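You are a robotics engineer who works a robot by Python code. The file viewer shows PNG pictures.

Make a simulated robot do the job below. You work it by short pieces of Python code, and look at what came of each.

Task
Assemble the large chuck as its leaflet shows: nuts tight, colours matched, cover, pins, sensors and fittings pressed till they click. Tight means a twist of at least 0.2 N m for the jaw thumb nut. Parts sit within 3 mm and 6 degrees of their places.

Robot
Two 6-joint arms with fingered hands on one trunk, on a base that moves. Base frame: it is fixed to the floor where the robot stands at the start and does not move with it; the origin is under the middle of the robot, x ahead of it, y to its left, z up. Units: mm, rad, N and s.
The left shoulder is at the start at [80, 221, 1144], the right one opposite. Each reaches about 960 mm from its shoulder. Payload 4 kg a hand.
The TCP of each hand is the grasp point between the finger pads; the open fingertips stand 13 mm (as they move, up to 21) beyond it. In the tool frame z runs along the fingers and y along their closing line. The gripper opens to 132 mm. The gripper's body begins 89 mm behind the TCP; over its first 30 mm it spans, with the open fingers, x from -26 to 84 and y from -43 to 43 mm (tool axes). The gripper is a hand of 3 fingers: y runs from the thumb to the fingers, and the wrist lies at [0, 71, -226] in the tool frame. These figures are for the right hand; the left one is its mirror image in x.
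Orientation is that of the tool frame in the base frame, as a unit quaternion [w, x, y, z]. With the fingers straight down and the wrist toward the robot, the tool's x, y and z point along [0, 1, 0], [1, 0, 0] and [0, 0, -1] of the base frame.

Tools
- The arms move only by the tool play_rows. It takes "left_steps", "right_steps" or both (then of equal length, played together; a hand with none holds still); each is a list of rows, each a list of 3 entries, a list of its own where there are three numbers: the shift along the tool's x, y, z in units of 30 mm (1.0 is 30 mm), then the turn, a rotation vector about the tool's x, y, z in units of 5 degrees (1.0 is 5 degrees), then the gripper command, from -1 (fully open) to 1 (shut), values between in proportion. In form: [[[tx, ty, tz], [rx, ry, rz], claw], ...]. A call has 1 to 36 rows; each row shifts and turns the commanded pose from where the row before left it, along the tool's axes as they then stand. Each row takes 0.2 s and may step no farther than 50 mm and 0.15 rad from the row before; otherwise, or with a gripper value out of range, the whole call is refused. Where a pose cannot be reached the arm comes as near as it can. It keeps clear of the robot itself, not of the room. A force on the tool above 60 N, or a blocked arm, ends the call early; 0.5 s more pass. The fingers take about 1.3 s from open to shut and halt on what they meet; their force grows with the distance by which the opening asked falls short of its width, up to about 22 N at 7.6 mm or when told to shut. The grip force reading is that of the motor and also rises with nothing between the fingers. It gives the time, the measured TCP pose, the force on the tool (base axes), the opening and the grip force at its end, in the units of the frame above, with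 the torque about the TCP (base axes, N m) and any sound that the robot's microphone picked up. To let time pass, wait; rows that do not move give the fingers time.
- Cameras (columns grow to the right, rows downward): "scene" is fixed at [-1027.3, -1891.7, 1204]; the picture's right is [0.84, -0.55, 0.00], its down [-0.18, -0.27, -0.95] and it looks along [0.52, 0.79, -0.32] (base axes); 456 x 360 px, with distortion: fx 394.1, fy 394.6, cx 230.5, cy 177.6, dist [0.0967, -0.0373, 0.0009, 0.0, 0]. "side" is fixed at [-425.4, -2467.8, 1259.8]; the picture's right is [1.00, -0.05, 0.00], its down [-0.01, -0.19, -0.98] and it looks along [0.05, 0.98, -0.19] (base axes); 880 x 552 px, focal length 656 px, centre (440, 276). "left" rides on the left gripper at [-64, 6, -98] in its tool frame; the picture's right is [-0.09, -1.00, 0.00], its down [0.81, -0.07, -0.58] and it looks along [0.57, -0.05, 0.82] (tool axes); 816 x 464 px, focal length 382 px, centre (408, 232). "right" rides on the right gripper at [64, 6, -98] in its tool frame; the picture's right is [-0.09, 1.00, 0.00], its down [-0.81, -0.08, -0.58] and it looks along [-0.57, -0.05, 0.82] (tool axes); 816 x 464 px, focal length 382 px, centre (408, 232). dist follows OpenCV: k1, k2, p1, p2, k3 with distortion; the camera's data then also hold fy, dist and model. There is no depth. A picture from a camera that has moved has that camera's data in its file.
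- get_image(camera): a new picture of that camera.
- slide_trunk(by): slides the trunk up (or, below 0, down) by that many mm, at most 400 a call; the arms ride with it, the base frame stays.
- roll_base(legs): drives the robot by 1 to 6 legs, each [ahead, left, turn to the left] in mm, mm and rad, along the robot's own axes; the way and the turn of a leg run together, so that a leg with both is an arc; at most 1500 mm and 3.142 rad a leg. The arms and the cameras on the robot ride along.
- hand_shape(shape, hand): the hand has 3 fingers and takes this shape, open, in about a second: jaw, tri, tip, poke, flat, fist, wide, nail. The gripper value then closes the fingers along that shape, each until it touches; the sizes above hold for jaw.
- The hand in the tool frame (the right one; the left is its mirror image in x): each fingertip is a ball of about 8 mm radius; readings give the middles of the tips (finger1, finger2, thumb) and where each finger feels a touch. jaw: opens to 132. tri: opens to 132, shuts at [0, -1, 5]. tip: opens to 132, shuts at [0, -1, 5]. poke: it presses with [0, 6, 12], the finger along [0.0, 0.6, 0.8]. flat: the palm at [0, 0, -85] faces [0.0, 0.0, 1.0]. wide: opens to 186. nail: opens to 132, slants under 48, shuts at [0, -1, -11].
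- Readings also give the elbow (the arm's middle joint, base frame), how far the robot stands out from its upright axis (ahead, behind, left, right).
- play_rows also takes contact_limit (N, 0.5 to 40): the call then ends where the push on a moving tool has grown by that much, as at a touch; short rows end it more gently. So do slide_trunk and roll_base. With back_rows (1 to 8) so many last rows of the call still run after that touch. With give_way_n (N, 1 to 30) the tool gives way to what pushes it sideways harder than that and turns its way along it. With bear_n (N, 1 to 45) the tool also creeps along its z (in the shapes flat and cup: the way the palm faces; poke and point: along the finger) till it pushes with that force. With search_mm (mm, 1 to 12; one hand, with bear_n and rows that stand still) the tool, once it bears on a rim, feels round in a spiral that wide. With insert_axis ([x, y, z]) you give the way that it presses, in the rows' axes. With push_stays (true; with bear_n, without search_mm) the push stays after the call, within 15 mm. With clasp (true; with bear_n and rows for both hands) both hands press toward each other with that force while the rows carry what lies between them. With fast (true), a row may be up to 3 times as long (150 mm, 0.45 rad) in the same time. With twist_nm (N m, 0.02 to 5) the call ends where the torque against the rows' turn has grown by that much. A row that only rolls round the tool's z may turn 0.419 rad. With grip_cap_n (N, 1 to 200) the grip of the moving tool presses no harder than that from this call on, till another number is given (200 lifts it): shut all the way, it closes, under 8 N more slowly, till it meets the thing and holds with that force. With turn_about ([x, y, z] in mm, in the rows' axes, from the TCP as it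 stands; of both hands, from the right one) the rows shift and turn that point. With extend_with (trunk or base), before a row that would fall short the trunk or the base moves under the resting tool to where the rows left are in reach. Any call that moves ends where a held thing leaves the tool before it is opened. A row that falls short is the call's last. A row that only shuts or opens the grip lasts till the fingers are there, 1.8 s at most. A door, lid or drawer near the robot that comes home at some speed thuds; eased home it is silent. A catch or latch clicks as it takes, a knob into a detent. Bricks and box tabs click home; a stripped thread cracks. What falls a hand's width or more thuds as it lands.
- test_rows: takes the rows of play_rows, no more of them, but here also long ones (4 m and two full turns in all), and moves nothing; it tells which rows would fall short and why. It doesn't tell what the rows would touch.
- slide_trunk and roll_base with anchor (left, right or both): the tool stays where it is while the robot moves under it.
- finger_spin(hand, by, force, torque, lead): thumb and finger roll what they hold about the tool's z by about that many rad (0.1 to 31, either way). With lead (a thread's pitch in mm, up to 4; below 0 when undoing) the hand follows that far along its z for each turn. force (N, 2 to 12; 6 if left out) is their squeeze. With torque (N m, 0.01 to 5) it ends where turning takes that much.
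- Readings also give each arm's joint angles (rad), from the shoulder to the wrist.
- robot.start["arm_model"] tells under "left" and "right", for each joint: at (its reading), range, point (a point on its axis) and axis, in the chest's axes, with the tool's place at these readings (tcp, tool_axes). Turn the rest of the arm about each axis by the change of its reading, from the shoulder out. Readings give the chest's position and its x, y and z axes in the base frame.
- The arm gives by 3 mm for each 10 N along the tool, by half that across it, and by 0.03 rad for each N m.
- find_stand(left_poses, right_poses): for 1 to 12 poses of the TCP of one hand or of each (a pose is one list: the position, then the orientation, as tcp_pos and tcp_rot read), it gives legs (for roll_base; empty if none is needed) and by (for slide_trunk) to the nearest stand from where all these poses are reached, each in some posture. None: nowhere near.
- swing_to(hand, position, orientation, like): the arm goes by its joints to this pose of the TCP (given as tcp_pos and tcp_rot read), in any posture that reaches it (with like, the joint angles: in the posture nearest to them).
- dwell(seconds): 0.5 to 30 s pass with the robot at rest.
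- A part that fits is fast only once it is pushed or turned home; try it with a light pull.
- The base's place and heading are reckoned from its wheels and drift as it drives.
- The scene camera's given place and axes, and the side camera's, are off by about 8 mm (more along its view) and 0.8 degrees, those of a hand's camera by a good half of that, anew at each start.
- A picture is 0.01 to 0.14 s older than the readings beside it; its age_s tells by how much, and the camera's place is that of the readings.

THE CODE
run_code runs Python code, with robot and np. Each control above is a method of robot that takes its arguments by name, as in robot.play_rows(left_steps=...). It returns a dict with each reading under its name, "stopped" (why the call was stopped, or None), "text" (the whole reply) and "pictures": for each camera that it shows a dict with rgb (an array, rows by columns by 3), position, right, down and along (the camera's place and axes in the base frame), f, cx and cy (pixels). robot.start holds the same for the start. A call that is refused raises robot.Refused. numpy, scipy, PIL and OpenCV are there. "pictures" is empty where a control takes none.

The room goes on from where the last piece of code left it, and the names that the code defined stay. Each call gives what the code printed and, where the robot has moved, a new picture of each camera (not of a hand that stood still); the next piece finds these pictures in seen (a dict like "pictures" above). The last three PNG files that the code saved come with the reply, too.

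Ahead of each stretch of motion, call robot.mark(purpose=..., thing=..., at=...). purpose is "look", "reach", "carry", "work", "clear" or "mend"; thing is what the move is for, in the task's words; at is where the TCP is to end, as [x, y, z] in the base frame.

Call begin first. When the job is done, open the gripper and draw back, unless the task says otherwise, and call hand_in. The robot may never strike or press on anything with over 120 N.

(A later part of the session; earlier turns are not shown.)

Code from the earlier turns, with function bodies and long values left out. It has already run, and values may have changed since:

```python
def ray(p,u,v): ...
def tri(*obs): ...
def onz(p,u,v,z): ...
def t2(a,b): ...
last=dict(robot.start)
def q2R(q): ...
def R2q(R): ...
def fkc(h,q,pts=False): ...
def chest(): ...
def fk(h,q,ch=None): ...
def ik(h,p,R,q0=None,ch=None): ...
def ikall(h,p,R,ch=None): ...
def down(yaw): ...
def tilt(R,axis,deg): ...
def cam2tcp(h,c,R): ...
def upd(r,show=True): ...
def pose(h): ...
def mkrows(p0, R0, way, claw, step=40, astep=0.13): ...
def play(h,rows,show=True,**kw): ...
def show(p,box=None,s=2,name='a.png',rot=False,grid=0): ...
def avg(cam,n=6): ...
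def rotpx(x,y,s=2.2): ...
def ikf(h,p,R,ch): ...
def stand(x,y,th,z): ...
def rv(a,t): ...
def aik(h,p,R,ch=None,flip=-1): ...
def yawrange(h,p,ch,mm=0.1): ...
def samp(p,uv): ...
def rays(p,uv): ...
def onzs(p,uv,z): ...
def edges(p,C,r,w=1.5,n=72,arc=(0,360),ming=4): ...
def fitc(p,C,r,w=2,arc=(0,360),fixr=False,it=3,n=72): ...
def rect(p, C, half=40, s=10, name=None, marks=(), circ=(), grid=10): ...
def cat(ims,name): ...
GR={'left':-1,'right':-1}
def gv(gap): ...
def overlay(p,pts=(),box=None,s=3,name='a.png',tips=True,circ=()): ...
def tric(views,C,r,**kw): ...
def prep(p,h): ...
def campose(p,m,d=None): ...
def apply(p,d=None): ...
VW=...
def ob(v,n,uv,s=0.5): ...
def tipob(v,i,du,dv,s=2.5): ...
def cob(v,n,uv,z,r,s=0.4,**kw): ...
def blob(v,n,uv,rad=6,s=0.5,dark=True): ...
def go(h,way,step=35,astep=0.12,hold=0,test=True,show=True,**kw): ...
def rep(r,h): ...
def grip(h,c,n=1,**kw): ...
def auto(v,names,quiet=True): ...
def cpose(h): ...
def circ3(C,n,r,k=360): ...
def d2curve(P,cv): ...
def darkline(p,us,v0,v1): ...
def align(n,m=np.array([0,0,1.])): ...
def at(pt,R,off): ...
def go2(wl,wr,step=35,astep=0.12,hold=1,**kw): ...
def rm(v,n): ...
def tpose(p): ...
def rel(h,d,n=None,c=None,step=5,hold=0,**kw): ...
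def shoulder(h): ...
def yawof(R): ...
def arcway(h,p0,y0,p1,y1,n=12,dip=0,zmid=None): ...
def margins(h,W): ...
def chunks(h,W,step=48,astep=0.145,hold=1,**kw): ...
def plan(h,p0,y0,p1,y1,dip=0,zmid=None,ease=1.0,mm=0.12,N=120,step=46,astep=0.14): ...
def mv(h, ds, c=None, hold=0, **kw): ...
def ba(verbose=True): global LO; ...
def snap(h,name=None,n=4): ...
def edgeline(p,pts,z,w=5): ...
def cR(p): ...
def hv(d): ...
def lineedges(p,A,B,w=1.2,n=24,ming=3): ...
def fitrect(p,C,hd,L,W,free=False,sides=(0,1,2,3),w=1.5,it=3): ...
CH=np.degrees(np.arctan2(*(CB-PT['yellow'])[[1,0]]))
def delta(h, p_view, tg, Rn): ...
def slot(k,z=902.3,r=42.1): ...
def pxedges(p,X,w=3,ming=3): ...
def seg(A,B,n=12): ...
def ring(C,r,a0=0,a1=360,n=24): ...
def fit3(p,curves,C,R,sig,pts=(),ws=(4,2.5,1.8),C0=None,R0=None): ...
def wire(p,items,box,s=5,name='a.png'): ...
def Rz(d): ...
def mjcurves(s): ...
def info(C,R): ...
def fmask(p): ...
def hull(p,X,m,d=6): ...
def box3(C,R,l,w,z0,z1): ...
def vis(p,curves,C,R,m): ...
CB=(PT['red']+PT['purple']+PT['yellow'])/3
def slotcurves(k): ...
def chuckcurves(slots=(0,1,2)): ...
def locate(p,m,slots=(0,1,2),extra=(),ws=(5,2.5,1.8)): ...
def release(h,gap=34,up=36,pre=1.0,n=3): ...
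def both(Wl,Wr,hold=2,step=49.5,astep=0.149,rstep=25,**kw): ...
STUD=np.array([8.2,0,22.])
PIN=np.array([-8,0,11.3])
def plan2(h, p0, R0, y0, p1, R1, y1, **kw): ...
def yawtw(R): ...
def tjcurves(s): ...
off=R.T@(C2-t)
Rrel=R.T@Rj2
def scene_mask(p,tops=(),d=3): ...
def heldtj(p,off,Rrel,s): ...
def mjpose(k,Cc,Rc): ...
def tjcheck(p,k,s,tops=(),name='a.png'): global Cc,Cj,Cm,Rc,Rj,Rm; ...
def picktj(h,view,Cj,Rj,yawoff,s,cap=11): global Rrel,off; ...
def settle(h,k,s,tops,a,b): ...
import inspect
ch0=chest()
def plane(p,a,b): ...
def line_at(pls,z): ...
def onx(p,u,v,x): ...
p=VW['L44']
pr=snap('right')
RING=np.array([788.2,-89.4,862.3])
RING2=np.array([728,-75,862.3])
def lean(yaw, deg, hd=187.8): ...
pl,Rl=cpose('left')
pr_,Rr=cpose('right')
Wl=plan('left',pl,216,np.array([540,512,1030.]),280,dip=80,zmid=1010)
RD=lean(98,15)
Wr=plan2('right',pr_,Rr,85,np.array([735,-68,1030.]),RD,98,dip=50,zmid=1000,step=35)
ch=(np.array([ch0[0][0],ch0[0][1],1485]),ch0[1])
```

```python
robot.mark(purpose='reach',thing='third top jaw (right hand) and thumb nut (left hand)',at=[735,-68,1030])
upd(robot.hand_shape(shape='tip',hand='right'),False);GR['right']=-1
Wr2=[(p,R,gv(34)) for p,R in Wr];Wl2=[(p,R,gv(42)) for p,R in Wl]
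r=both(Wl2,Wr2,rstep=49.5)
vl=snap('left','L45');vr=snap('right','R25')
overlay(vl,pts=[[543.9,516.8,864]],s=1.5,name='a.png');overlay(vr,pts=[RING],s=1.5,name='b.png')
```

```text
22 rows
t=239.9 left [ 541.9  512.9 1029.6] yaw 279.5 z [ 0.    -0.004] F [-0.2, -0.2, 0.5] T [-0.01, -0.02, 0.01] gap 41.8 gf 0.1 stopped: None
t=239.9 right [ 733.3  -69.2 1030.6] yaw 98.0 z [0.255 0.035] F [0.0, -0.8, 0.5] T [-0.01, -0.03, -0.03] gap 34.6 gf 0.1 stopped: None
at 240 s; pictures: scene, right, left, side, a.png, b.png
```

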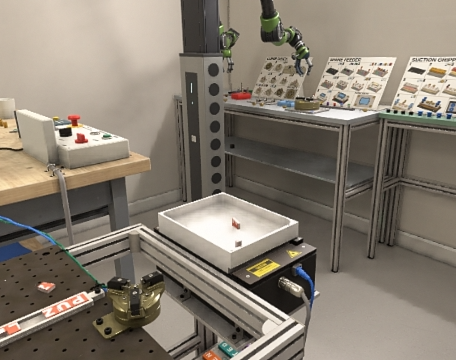

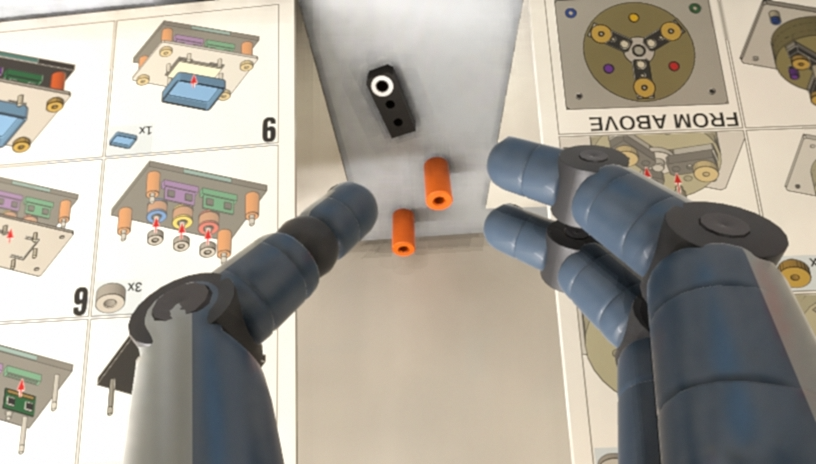

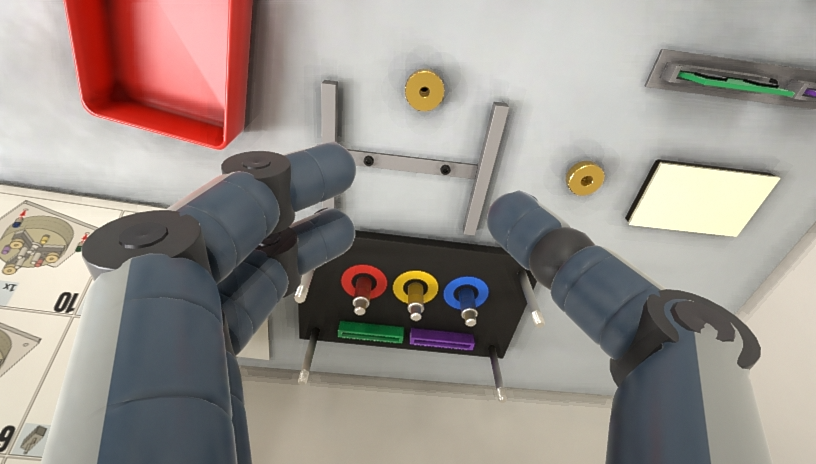

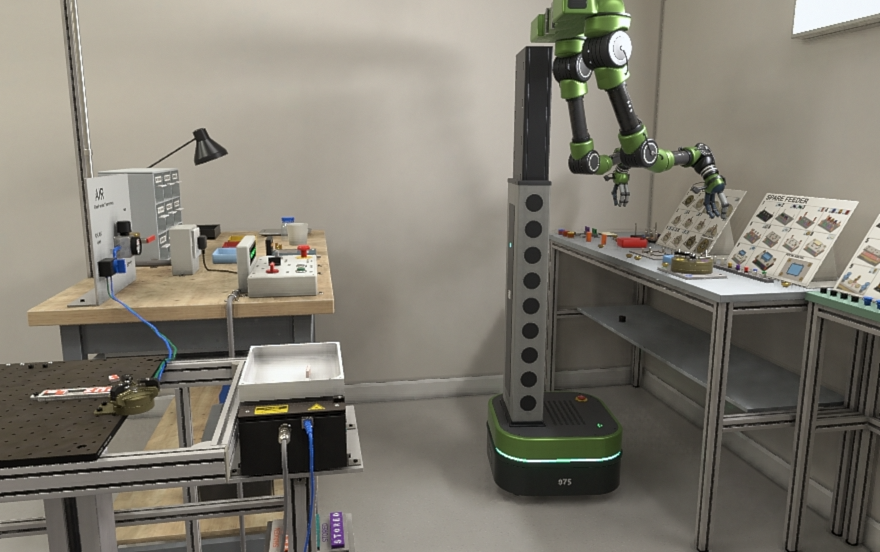

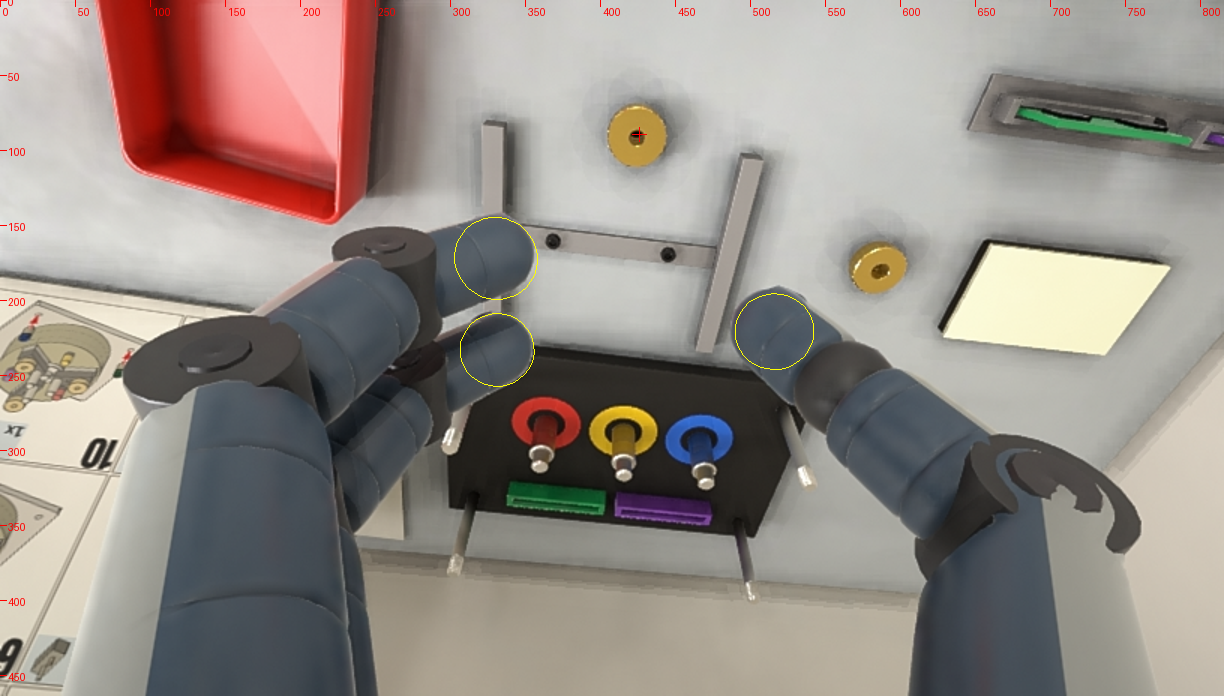

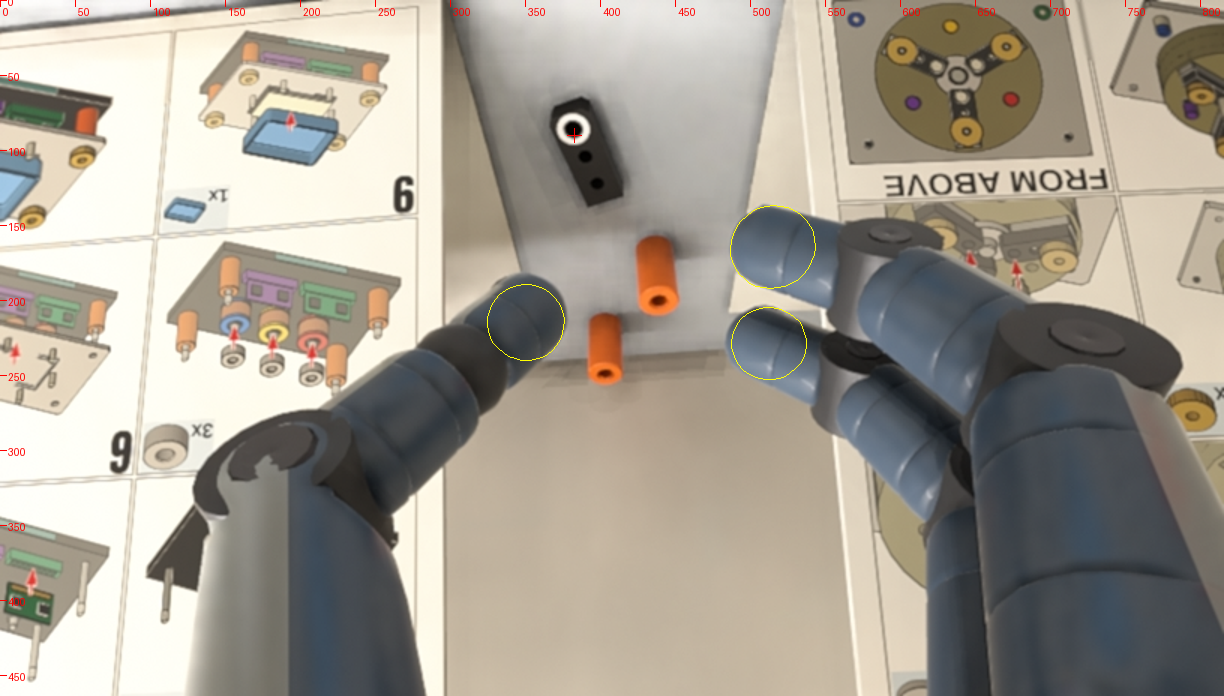

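```python
robot.mark(purpose='reach',thing='third top jaw',at=[733,-69,930])
r=robot.slide_trunk(by=-100);upd(r,False);rep(r,'left');rep(r,'right');print(last['chest position'])
vl=snap('left','L46');vr=snap('right','R26')
overlay(vl,pts=[[543.9,516.8,864]],box=(300,40,540,240),s=5,name='a.png');overlay(vr,pts=[RING],s=1.5,name='b.png')
```

```text
t=241.7 left [543.3 511.5 929.6] yaw 279.4 z [ 0.    -0.003] F [-0.7, 0.0, -0.6] T [0.02, 0.04, -0.01] gap 41.8 gf 0.1 stopped: None
t=241.7 right [734.3 -69.2 931.2] yaw 97.9 z [0.255 0.033] F [0.3, 0.1, 0.2] T [0.0, -0.04, 0.02] gap 34.6 gf 0.0 stopped: None
[133.1, -67.7, 1484.3]
at 242 s; pictures: scene, right, left, side, a.png, b.png
```

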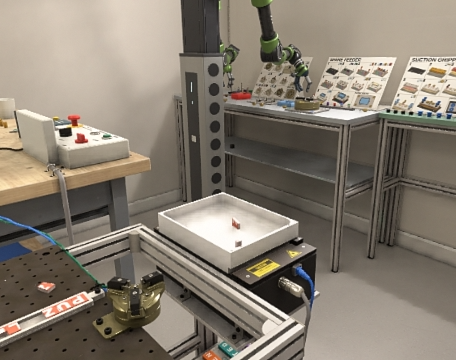

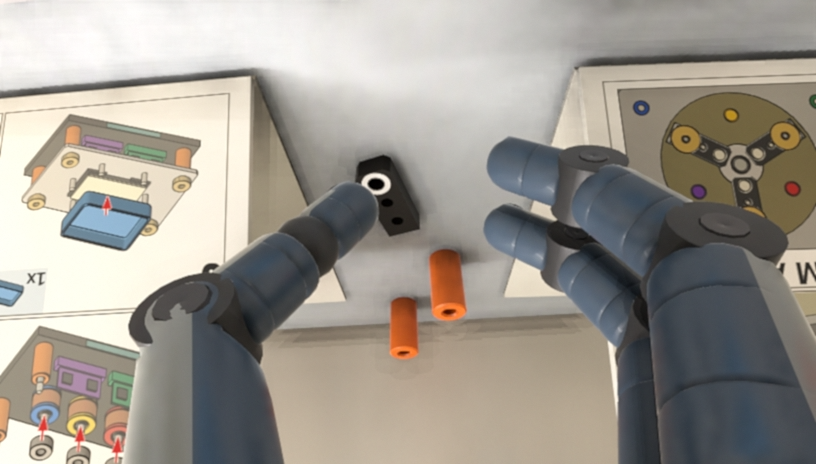

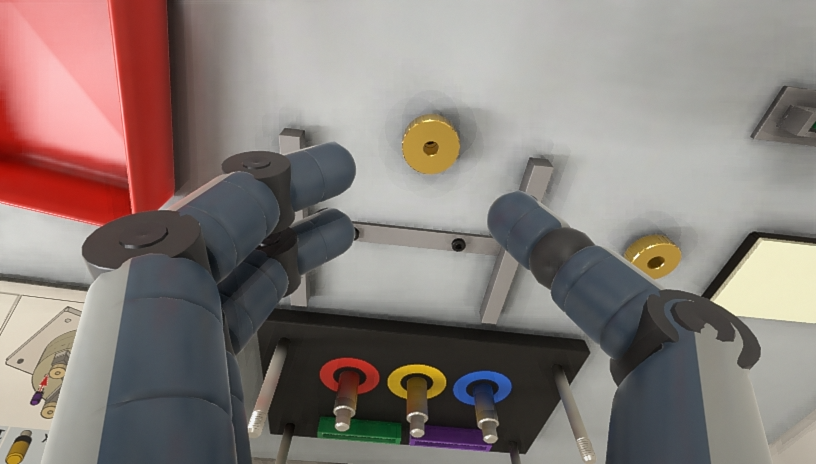

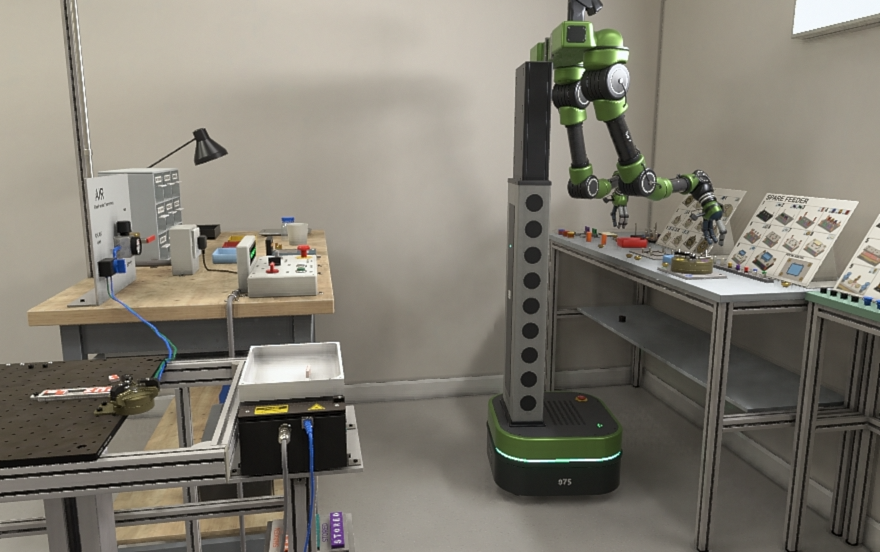

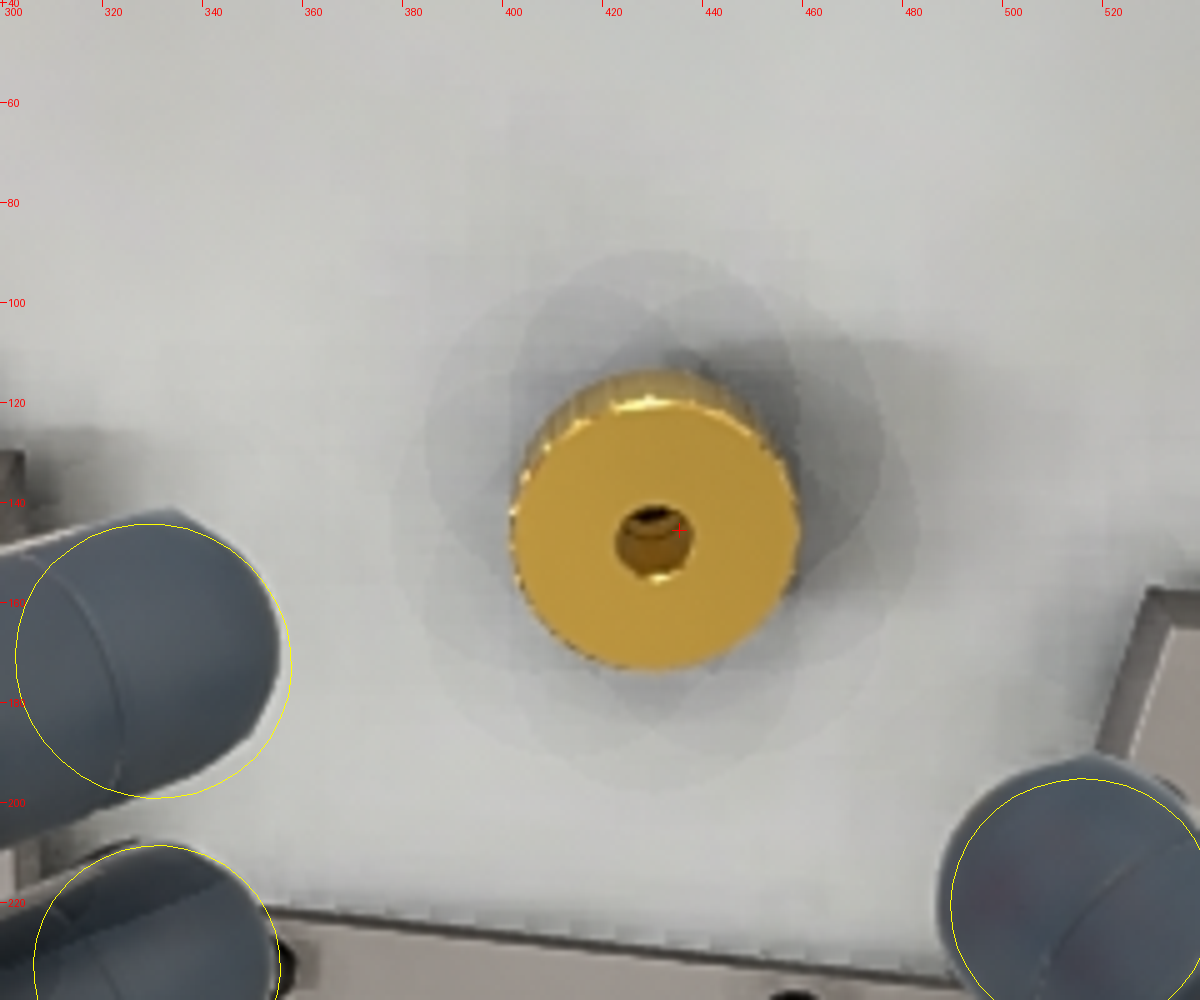

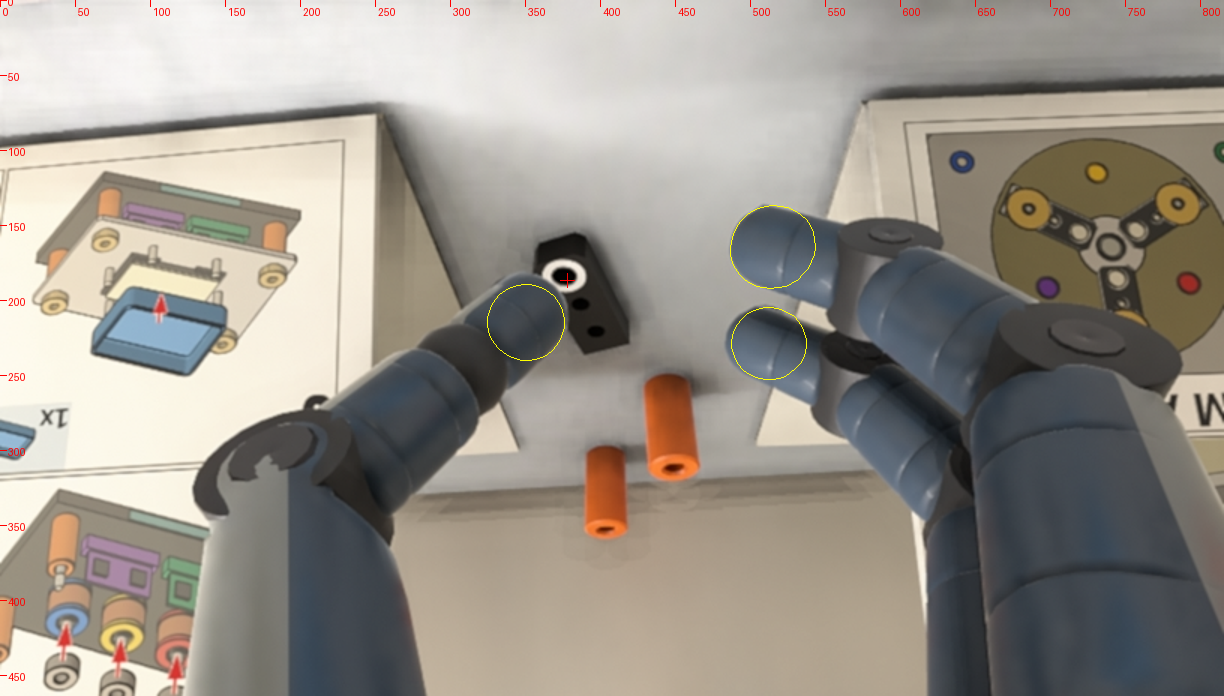

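```python
Rj=Rz(23);Cj=RING+Rj@[18.05,0,0]
Cj,Rj,e=fit3(vr,vis(vr,tjcurves(-1),Cj,Rj,fmask(vr)),Cj,Rj,np.array([4,4,.3,.002,.002,.05]),ws=(6,3,2));print(info(Cj,Rj),e);RING=Cj+Rj@[-18.05,0,0];print(RING)
for uv in ((254,76),(345,299),(577,67),(505,296)): print(onz(vr,*uv,850.3).round(1))
def onx(p,u,v,x):
    o,d=ray(p,u,v);t,R=tpose(p);o=R.T@(o-t);d=R.T@d;return o+d*(x-o[0])/d[0]
print('thumb knuckle',onx(vr,129,322,8),onx(vr,129,322,11),'finger',onx(vr,787,240,21),onx(vr,787,240,23))
print(last['right_fingertips'],tpose(vr))
print('nut',tri((VW['L45'],424.5,91),(vl,430.3,147.8)))
for z in (862.3,864.3,866.3):
    c=onz(vl,430.3,147.8,z);a=fitc(vl,c,12.5,w=2,arc=(-80,100));b=fitc(vl,c,3.4,w=1);c2=onz(VW['L45'],424.5,91,z);a2=fitc(VW['L45'],c2,12.5,w=2);b2=fitc(VW['L45'],c2,3.4,w=1);print(z,a['C'],a['r'],b['C'],b['r'],'|',a2['C'],a2['r'],b2['r'])
c=onz(vl,656,261,862);print('G',c,fitc(vl,c,4,w=1.5)['r'],fitc(vl,c,12.5,w=2)['r'])
wire(vr,[(tjcurves(-1),Cj,Rj,'red')],(320,130,480,270),6,'a.png')
```

```text
(array([802.83, -83.53, 862.2 ]), 'hd 23.3', 'tilt', array([0., 0.])) 0.4
[786.252 -90.66  862.209]
[ 736.1 -143.4  850.3]
[ 925.5 -117.7  850.3]
[725.6  -3.3 850.3]
[916.9  12.9 850.3]
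thumb knuckle [  8.    -64.294 -45.977] [ 11.    -60.876 -48.894] finger [ 21.     55.537 -48.668] [ 23.     52.755 -51.092]
[[12.1, 24.2, 4.6], [-11.7, 25.4, 5.8], [-0.3, -26.5, 3.2]] (array([734.314, -69.205, 931.158]), array([[-0.957, -0.137,  0.255],
       [-0.133,  0.991,  0.033],
       [-0.258, -0.002, -0.966]]))
nut (array([545.893, 515.798, 862.179]), [0.7, 0.7])
862.3 [546.116 515.043 862.3  ] 13.13282734316015 [546.145 515.091 862.3  ] 3.4485527288686324 | [545.788 516.172 862.3  ] 13.205889026434095 3.4060041416818123
864.3 [545.343 514.734 864.3  ] 12.973762488549255 [545.379 514.78  864.3  ] 3.4077360893778517 | [545.302 515.982 864.3  ] 13.104470142376142 3.378642553057287
866.3 [544.572 514.422 866.3  ] 12.815805256576242 [544.6   514.474 866.3  ] 3.3664930583323933 | [544.814 515.788 866.3  ] 13.00553136174596 3.3441195768382452
G [577.318 654.949 862.   ] 4.343225081986488 12.595214262105452
at 242 s; pictures: a.png
```

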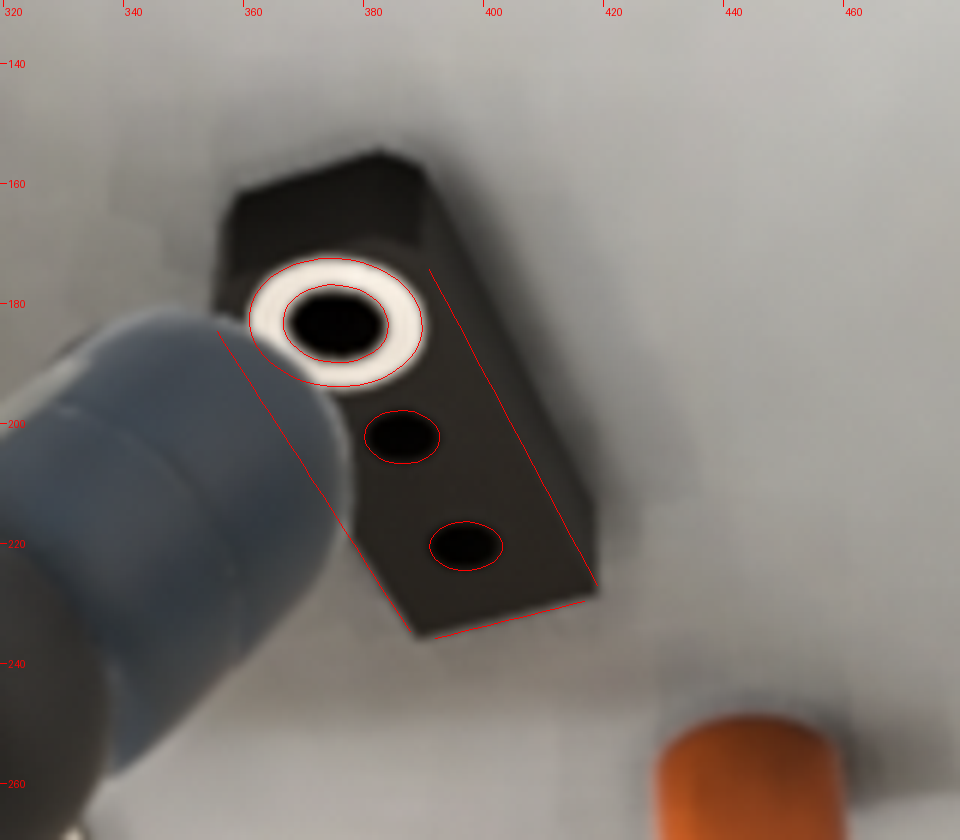

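```python
TH=np.array([-0.3,-26.5,3.2]);p,R=cpose('right')
tg=at(RING+[0,0,8.0],R,TH);a_,Rn=delta('right',vr,tg,tpose(vr)[1]);print(a_)
robot.mark(purpose='reach',thing='third top jaw',at=a_.round().tolist())
r=go('right',[(a_+[-10,-1.4,20],None,None,12),(a_+[0,0,6],None,None,5),(a_+[0,0,-3],None,None,1.5)],hold=1,contact_limit=3)
v=snap('right','R27');overlay(v,pts=[RING],box=(200,80,700,400),s=2.6,name='a.png');t,R=tpose(v);print(t+R@TH-RING)
```

```text
[781.525 -64.554 873.164]
t=246.1 right [781.9 -64.  876.5] yaw 97.9 z [0.258 0.033] F [0.4, 0.6, 0.9] T [-0.05, -0.01, -0.03] gap 34.2 gf 0.1 stopped: stopped in row 14 (right hand): the force on the tool changed by as much as was asked; the commanded pose now lies on the row's line, as far along as the tool got
   | right_touch: [-, -, [-0.7, -28.8, 14.3]]
[ 0.358  0.556 11.327]
at 246 s; pictures: scene, right, side, a.png
```

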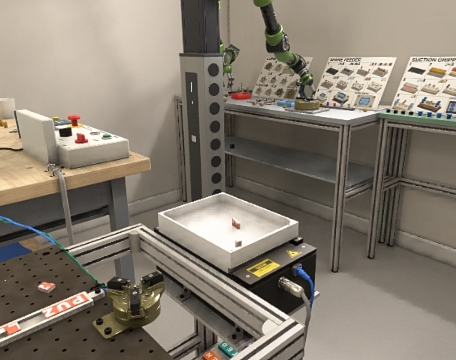

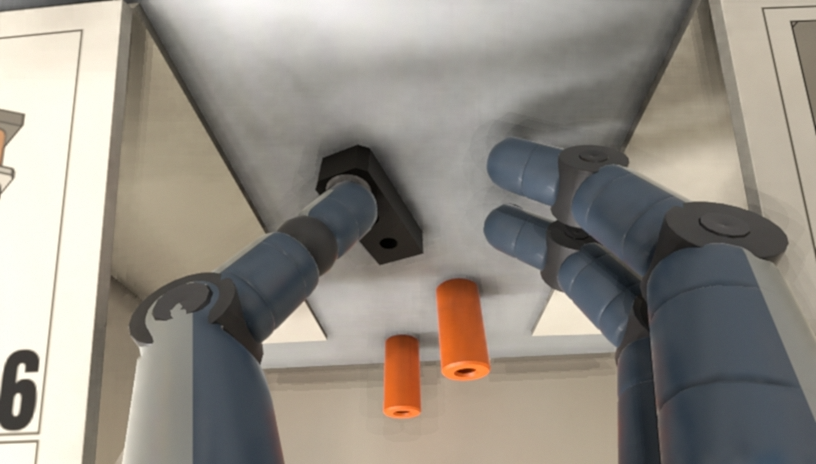

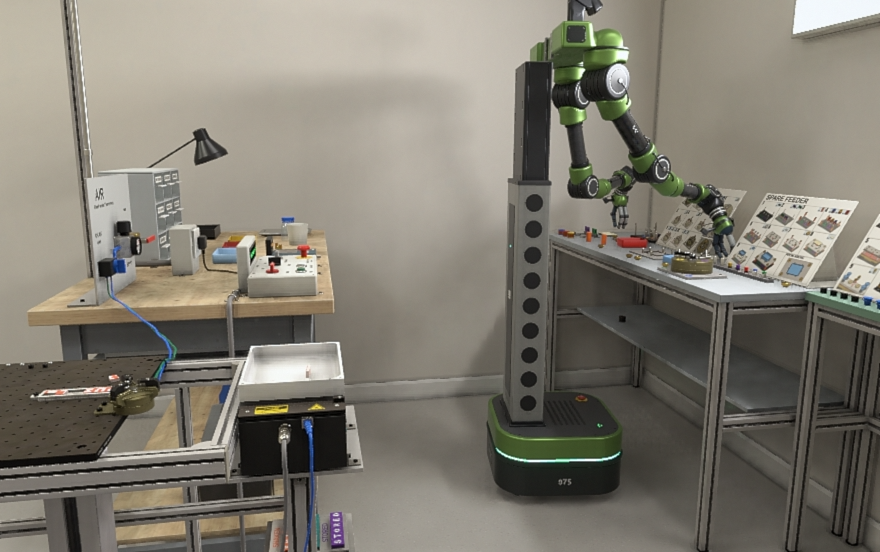

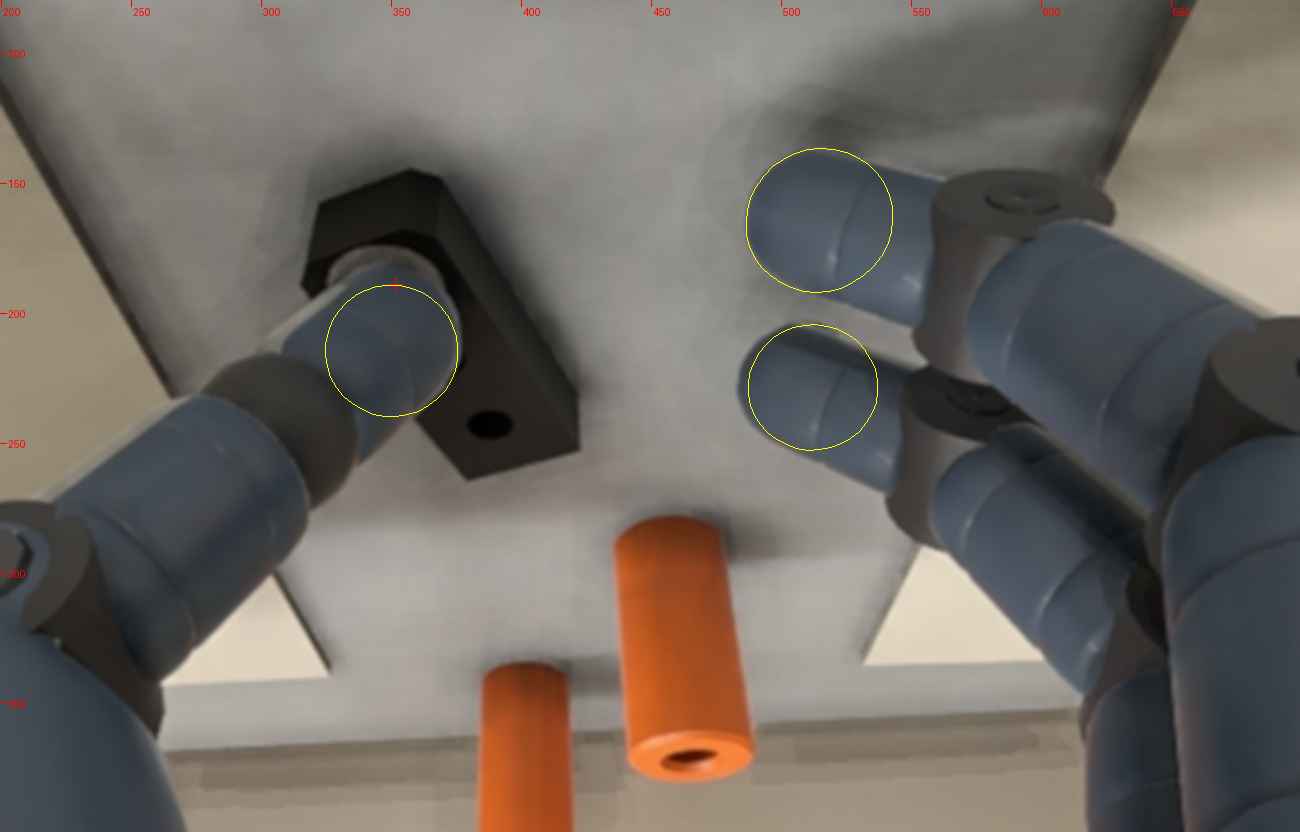

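```python
robot.mark(purpose='work',thing='third top jaw (draw it out of the gap)',at=[709,-48,876])
R=cpose('right')[1];u=hv(7.8);w=hv(97.8)
r=mv('right',[([0,0,-0.3],1),(-50*u+5*w,6.5),(-20*u+21*w,6.5)],hold=1,bear_n=3,insert_axis=(R.T@[0,0,-1.]).tolist())
v=snap('right','R28');overlay(v,s=1.5,name='a.png')
```

```text
t=249.5 right [707.8 -49.  875.3] yaw 97.9 z [0.256 0.031] F [0.0, -0.6, 2.8] T [-0.08, -0.02, 0.02] gap 35.0 gf 0.1 stopped: None
   | right_touch: [-, -, [-0.4, -28.2, 13.8]]
at 250 s; pictures: scene, right, side, a.png
```

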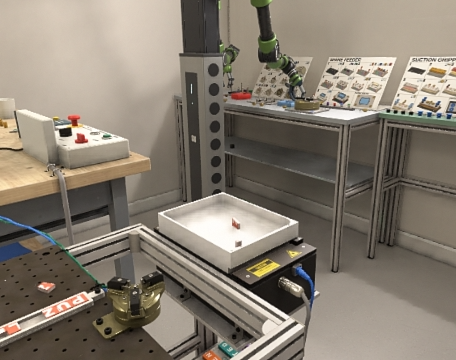

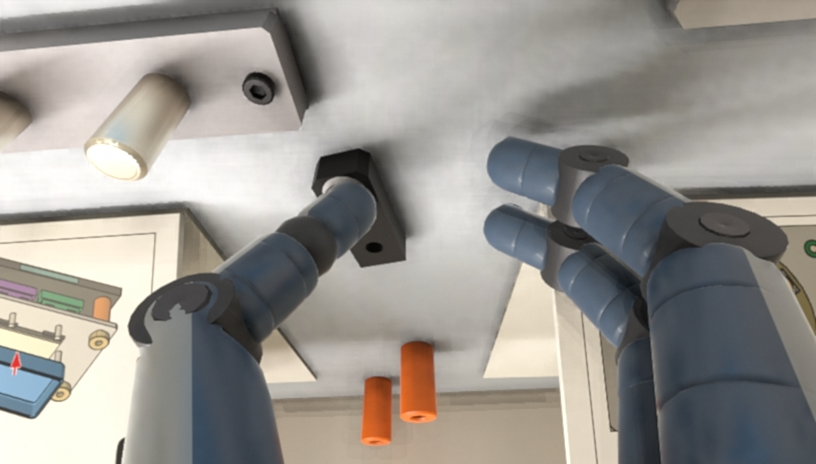

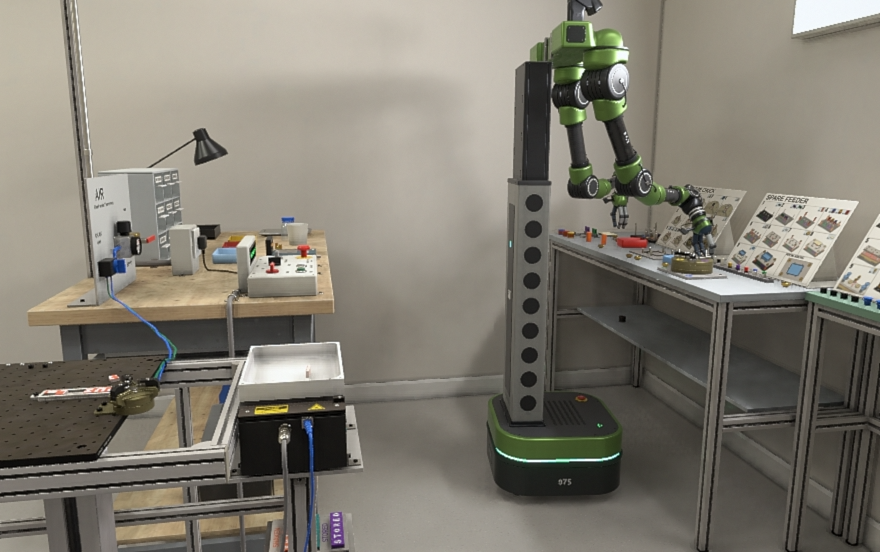

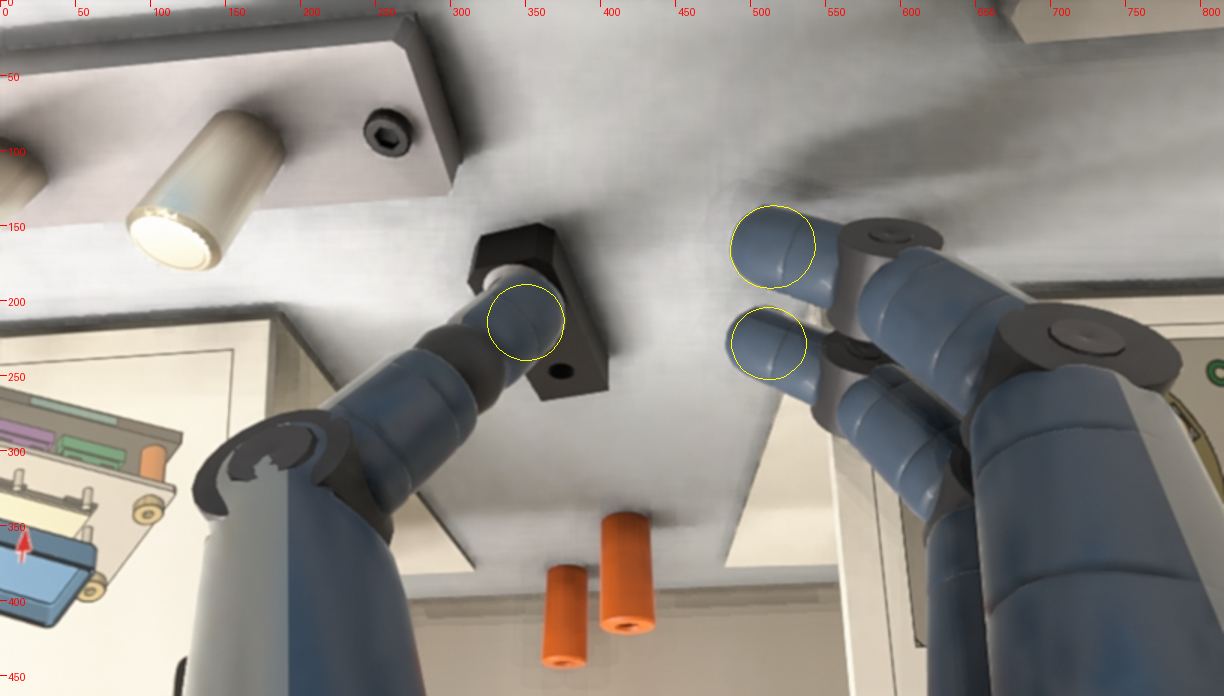

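```python
sh=onz(v,374,247,862.3);c1=onz(v,361,266.5,862.3);c2=onz(v,405.5,259.5,862.3);hd=np.degrees(np.arctan2(*(c2-c1)[[1,0]]))-90;print(sh,c1,c2,hd)
Rj=Rz(hd);Cj=sh-Rj@[13,0,0]
Cj,Rj,e=fit3(v,vis(v,tjcurves(-1),Cj,Rj,fmask(v))+[seg([-21,10,-12],[23,10,-12],20)],Cj,Rj,np.array([4,4,.3,.002,.002,.1]),ws=(4,3,2));print(info(Cj,Rj),e)
wire(v,[(tjcurves(-1),Cj,Rj,'red')],(290,130,450,280),6,'a.png')
hd=np.degrees(np.arctan2(Rj[1,0],Rj[0,0]));print(aik('right',Cj+[0,0,2],down(hd+90)),aik('right',Cj+[0,0,22],down(hd+90)))
```

```text
[742.037 -68.507 862.3  ] [755.584 -74.141 862.3  ] [749.888 -55.71  862.3  ] 17.172994664366954
(array([730.45, -72.52, 861.79]), 'hd 18.0', 'tilt', array([ 0., -0.])) 0.33
(array([-0.52 ,  0.624,  0.   ,  0.721, -0.68 , -1.527, -1.27 ]), 0.4804774454466456) (array([-0.52 ,  0.596,  0.   ,  0.832, -0.68 , -1.591, -1.322]), 0.4165044271834273)
at 250 s; pictures: a.png
```

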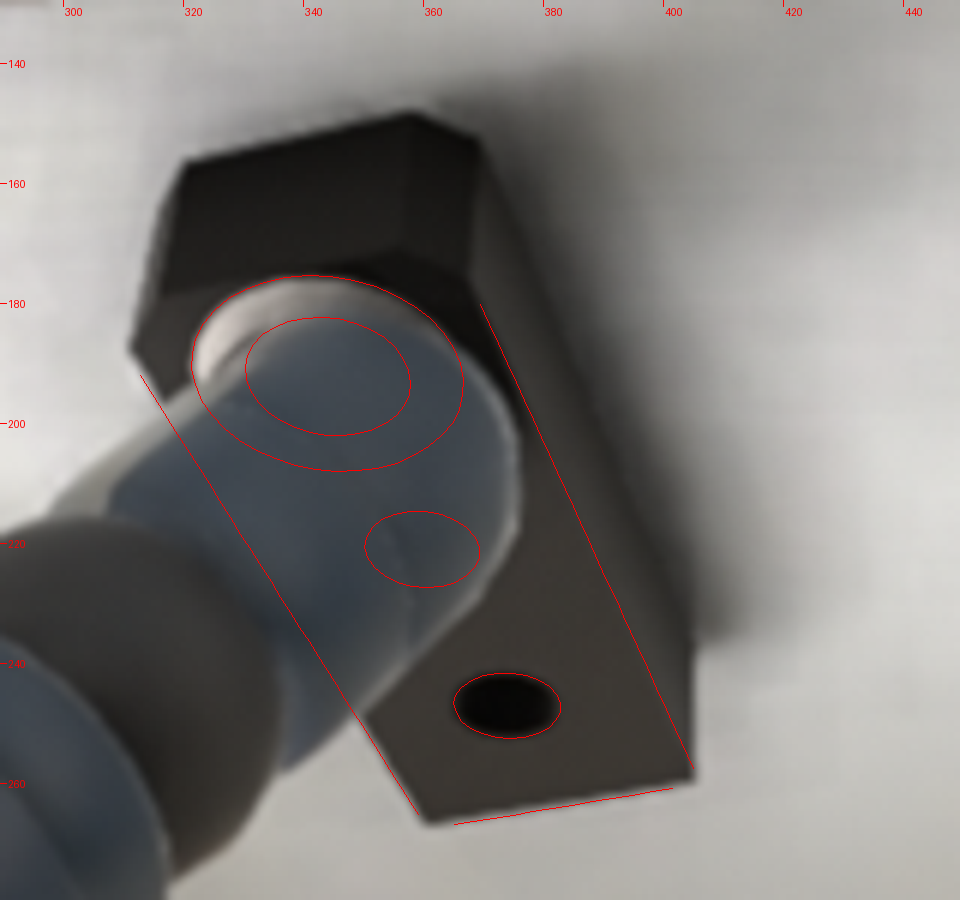

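```python
src=inspect.getsource(picktj).replace('cap=11):','cap=11,pre=()):').replace('go(h,[(a_+[0,0,20]','go(h,list(pre)+[(a_+[0,0,20]')
exec(src)
robot.mark(purpose='reach',thing='third top jaw',at=[730,-72,864])
p,R=cpose('right');Cj[2]=862.3
v2=picktj('right',v,Cj,Rj,90,-1,pre=[(p+[0,0,8],None,None,4)])
t,R=tpose(v2);wire(v2,[(tjcurves(-1),t+R@off,R@Rrel,'red')],(280,90,580,330),4,'a.png')
```

```text
t=253.7 right [732.3 -72.6 865.7] yaw 107.9 z [ 0.003 -0.   ] F [0.5, -0.6, 2.6] T [-0.01, 0.02, 0.01] gap 28.6 gf 0.1 stopped: stopped in row 15 (right hand): the force on the tool changed by as much as was asked; the commanded pose now lies on the row's line, as far along as the tool got
   | right_touch: [[12.2, 22.3, 14.1], -, [0.3, -25.9, 15.6]]
(array([731.43, -72.93, 862.12]), 'hd 17.2', 'tilt', array([0., 0.])) 0.11 [0.936 0.008 3.531]
t=254.9 right [732.  -73.2 864.1] yaw 108.0 z [0.005 0.005] F [-0.4, 1.3, 3.8] T [0.03, 0.05, 0.03] gap 21.4 gf 11.1 stopped: None
   | right_touch: [[11.5, 11.7, 7.2], [-11.5, 10.6, 3.8], [-0.3, -9.6, 3.7]]
[[11.6, 17.9, 3.5], [-11.5, 17.3, 4.1], [-0.1, -16.5, 3.2]]
(array([731.6 , -73.26, 862.2 ]), 'hd 19.6', 'tilt', array([-0.1,  0.2])) 0.13 [0.395 0.06  1.937]
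at 255 s; pictures: scene, right, side, a.png
```

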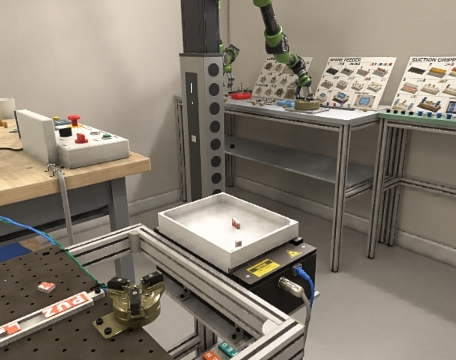

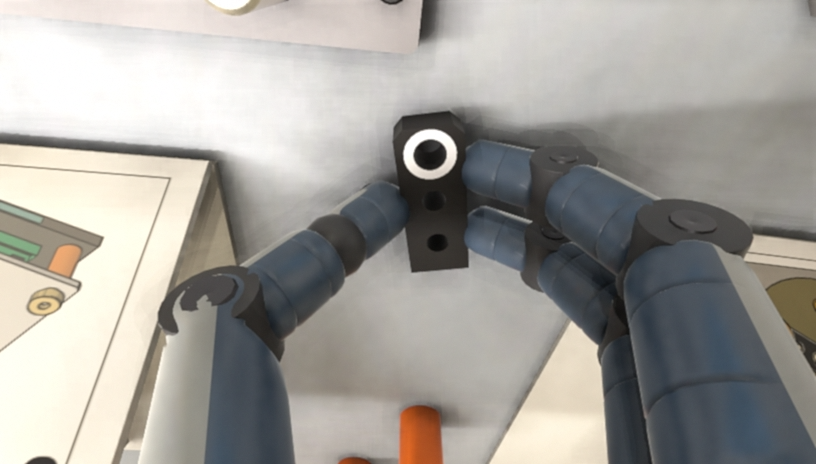

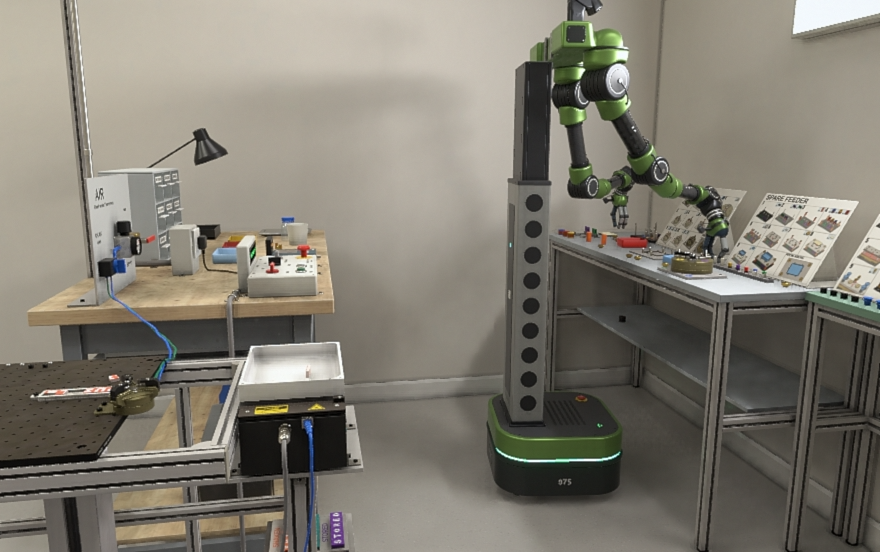

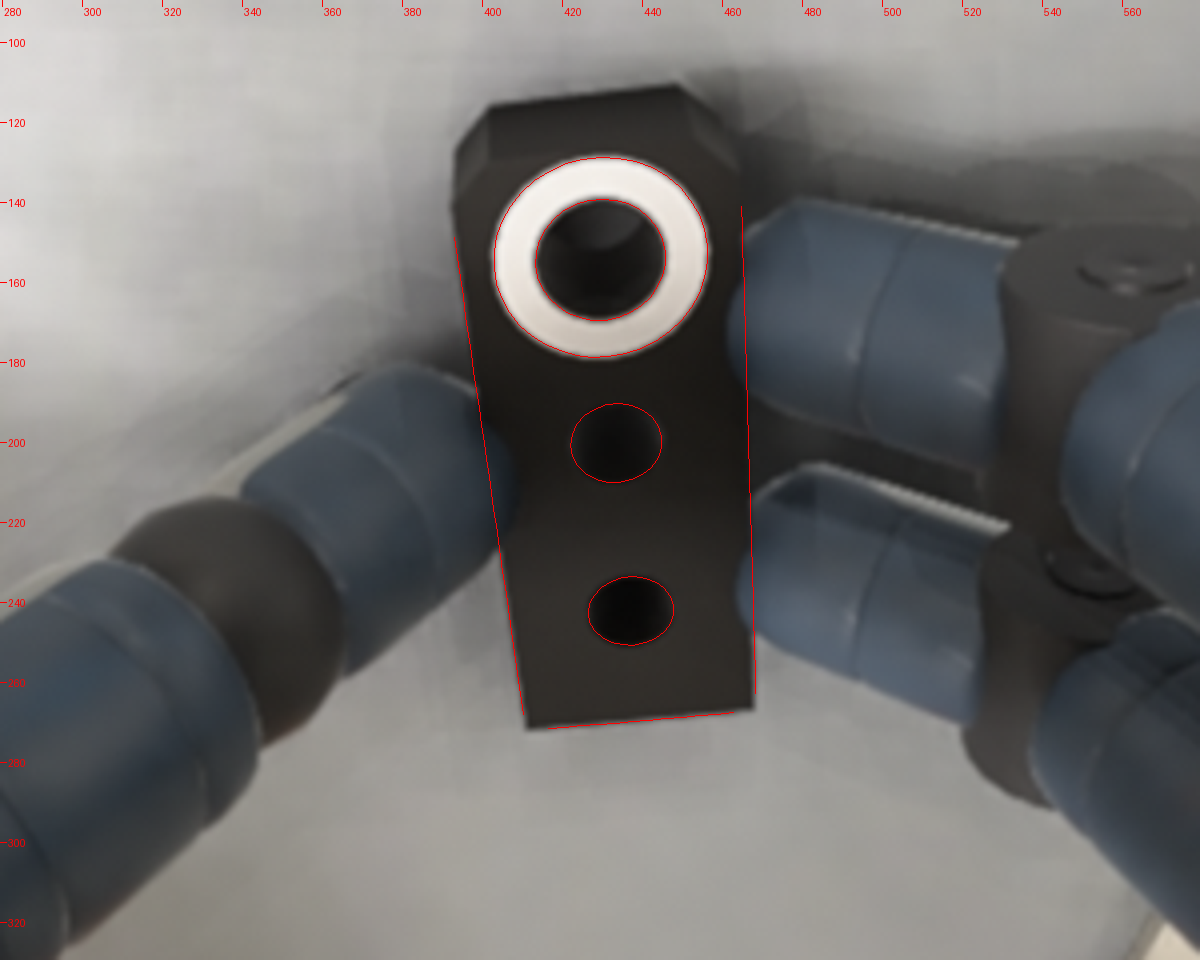

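```python
k=0;Cm,Rm=mjpose(0,CB,Rz(CH));Rj_t=Rm;Rn=Rj_t@Rrel.T
hole=Cm+Rm@STUD;print(STUD,PIN,hole)
Ct=hole+[0,0,5+12]-Rj_t@[13,0,0];tg=Ct-Rn@off;print(tg,yawof(Rn))
p,R=cpose('right')
W=[(p+[0,0,8],None,None,4),(p+[-8,0,35],None,None,14),(np.array([680,-120,940]),Rz(-4)@R,None,32),(np.array([610,-245,960]),Rn,None,40),(tg+[0,0,3],Rn,None,25),(tg,Rn,None,3)]
print(margins('right',[(w[0],w[1] if w[1] is not None else R) for w in W]))
robot.mark(purpose='carry',thing='third top jaw',at=tg.round().tolist())
r=go('right',W,hold=2)
v=snap('right','R29');a,b=tjcheck(v,0,-1,tops=(1,2))
```

```text
[ 8.2  0.  22. ] [-8.   0.  11.3] [ 591.837 -294.56   932.3  ]
[ 579.348 -296.372  951.239] 96.27838677462505
[0.46, 0.36, 0.16, 0.09, 0.16, 0.16]
t=258.8 right [ 578.7 -296.4  952.4] yaw 96.3 z [0.005 0.004] F [-0.3, -0.2, -0.1] T [0.0, -0.02, 0.04] gap 21.0 gf 11.4 stopped: None
   | right_touch: [[10.4, 11.2, 2.9], [-11.7, 12.6, 3.3], [-0.1, -8.7, 2.8]]
held (array([ 577.8 , -296.13,  951.12]), 'hd 8.0', 'tilt', array([0.9, 2.3])) 0.29 [0.878 0.395 1.247]
chuck here [-0.44 -0.17  0.22] ('hd 7.9', 'tilt', array([0., 0.])) 0.19 112
stud [ 0.924  0.071 -6.337] pin [  0.766   0.089 -17.381]
at 259 s; pictures: scene, right, side, a.png
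```

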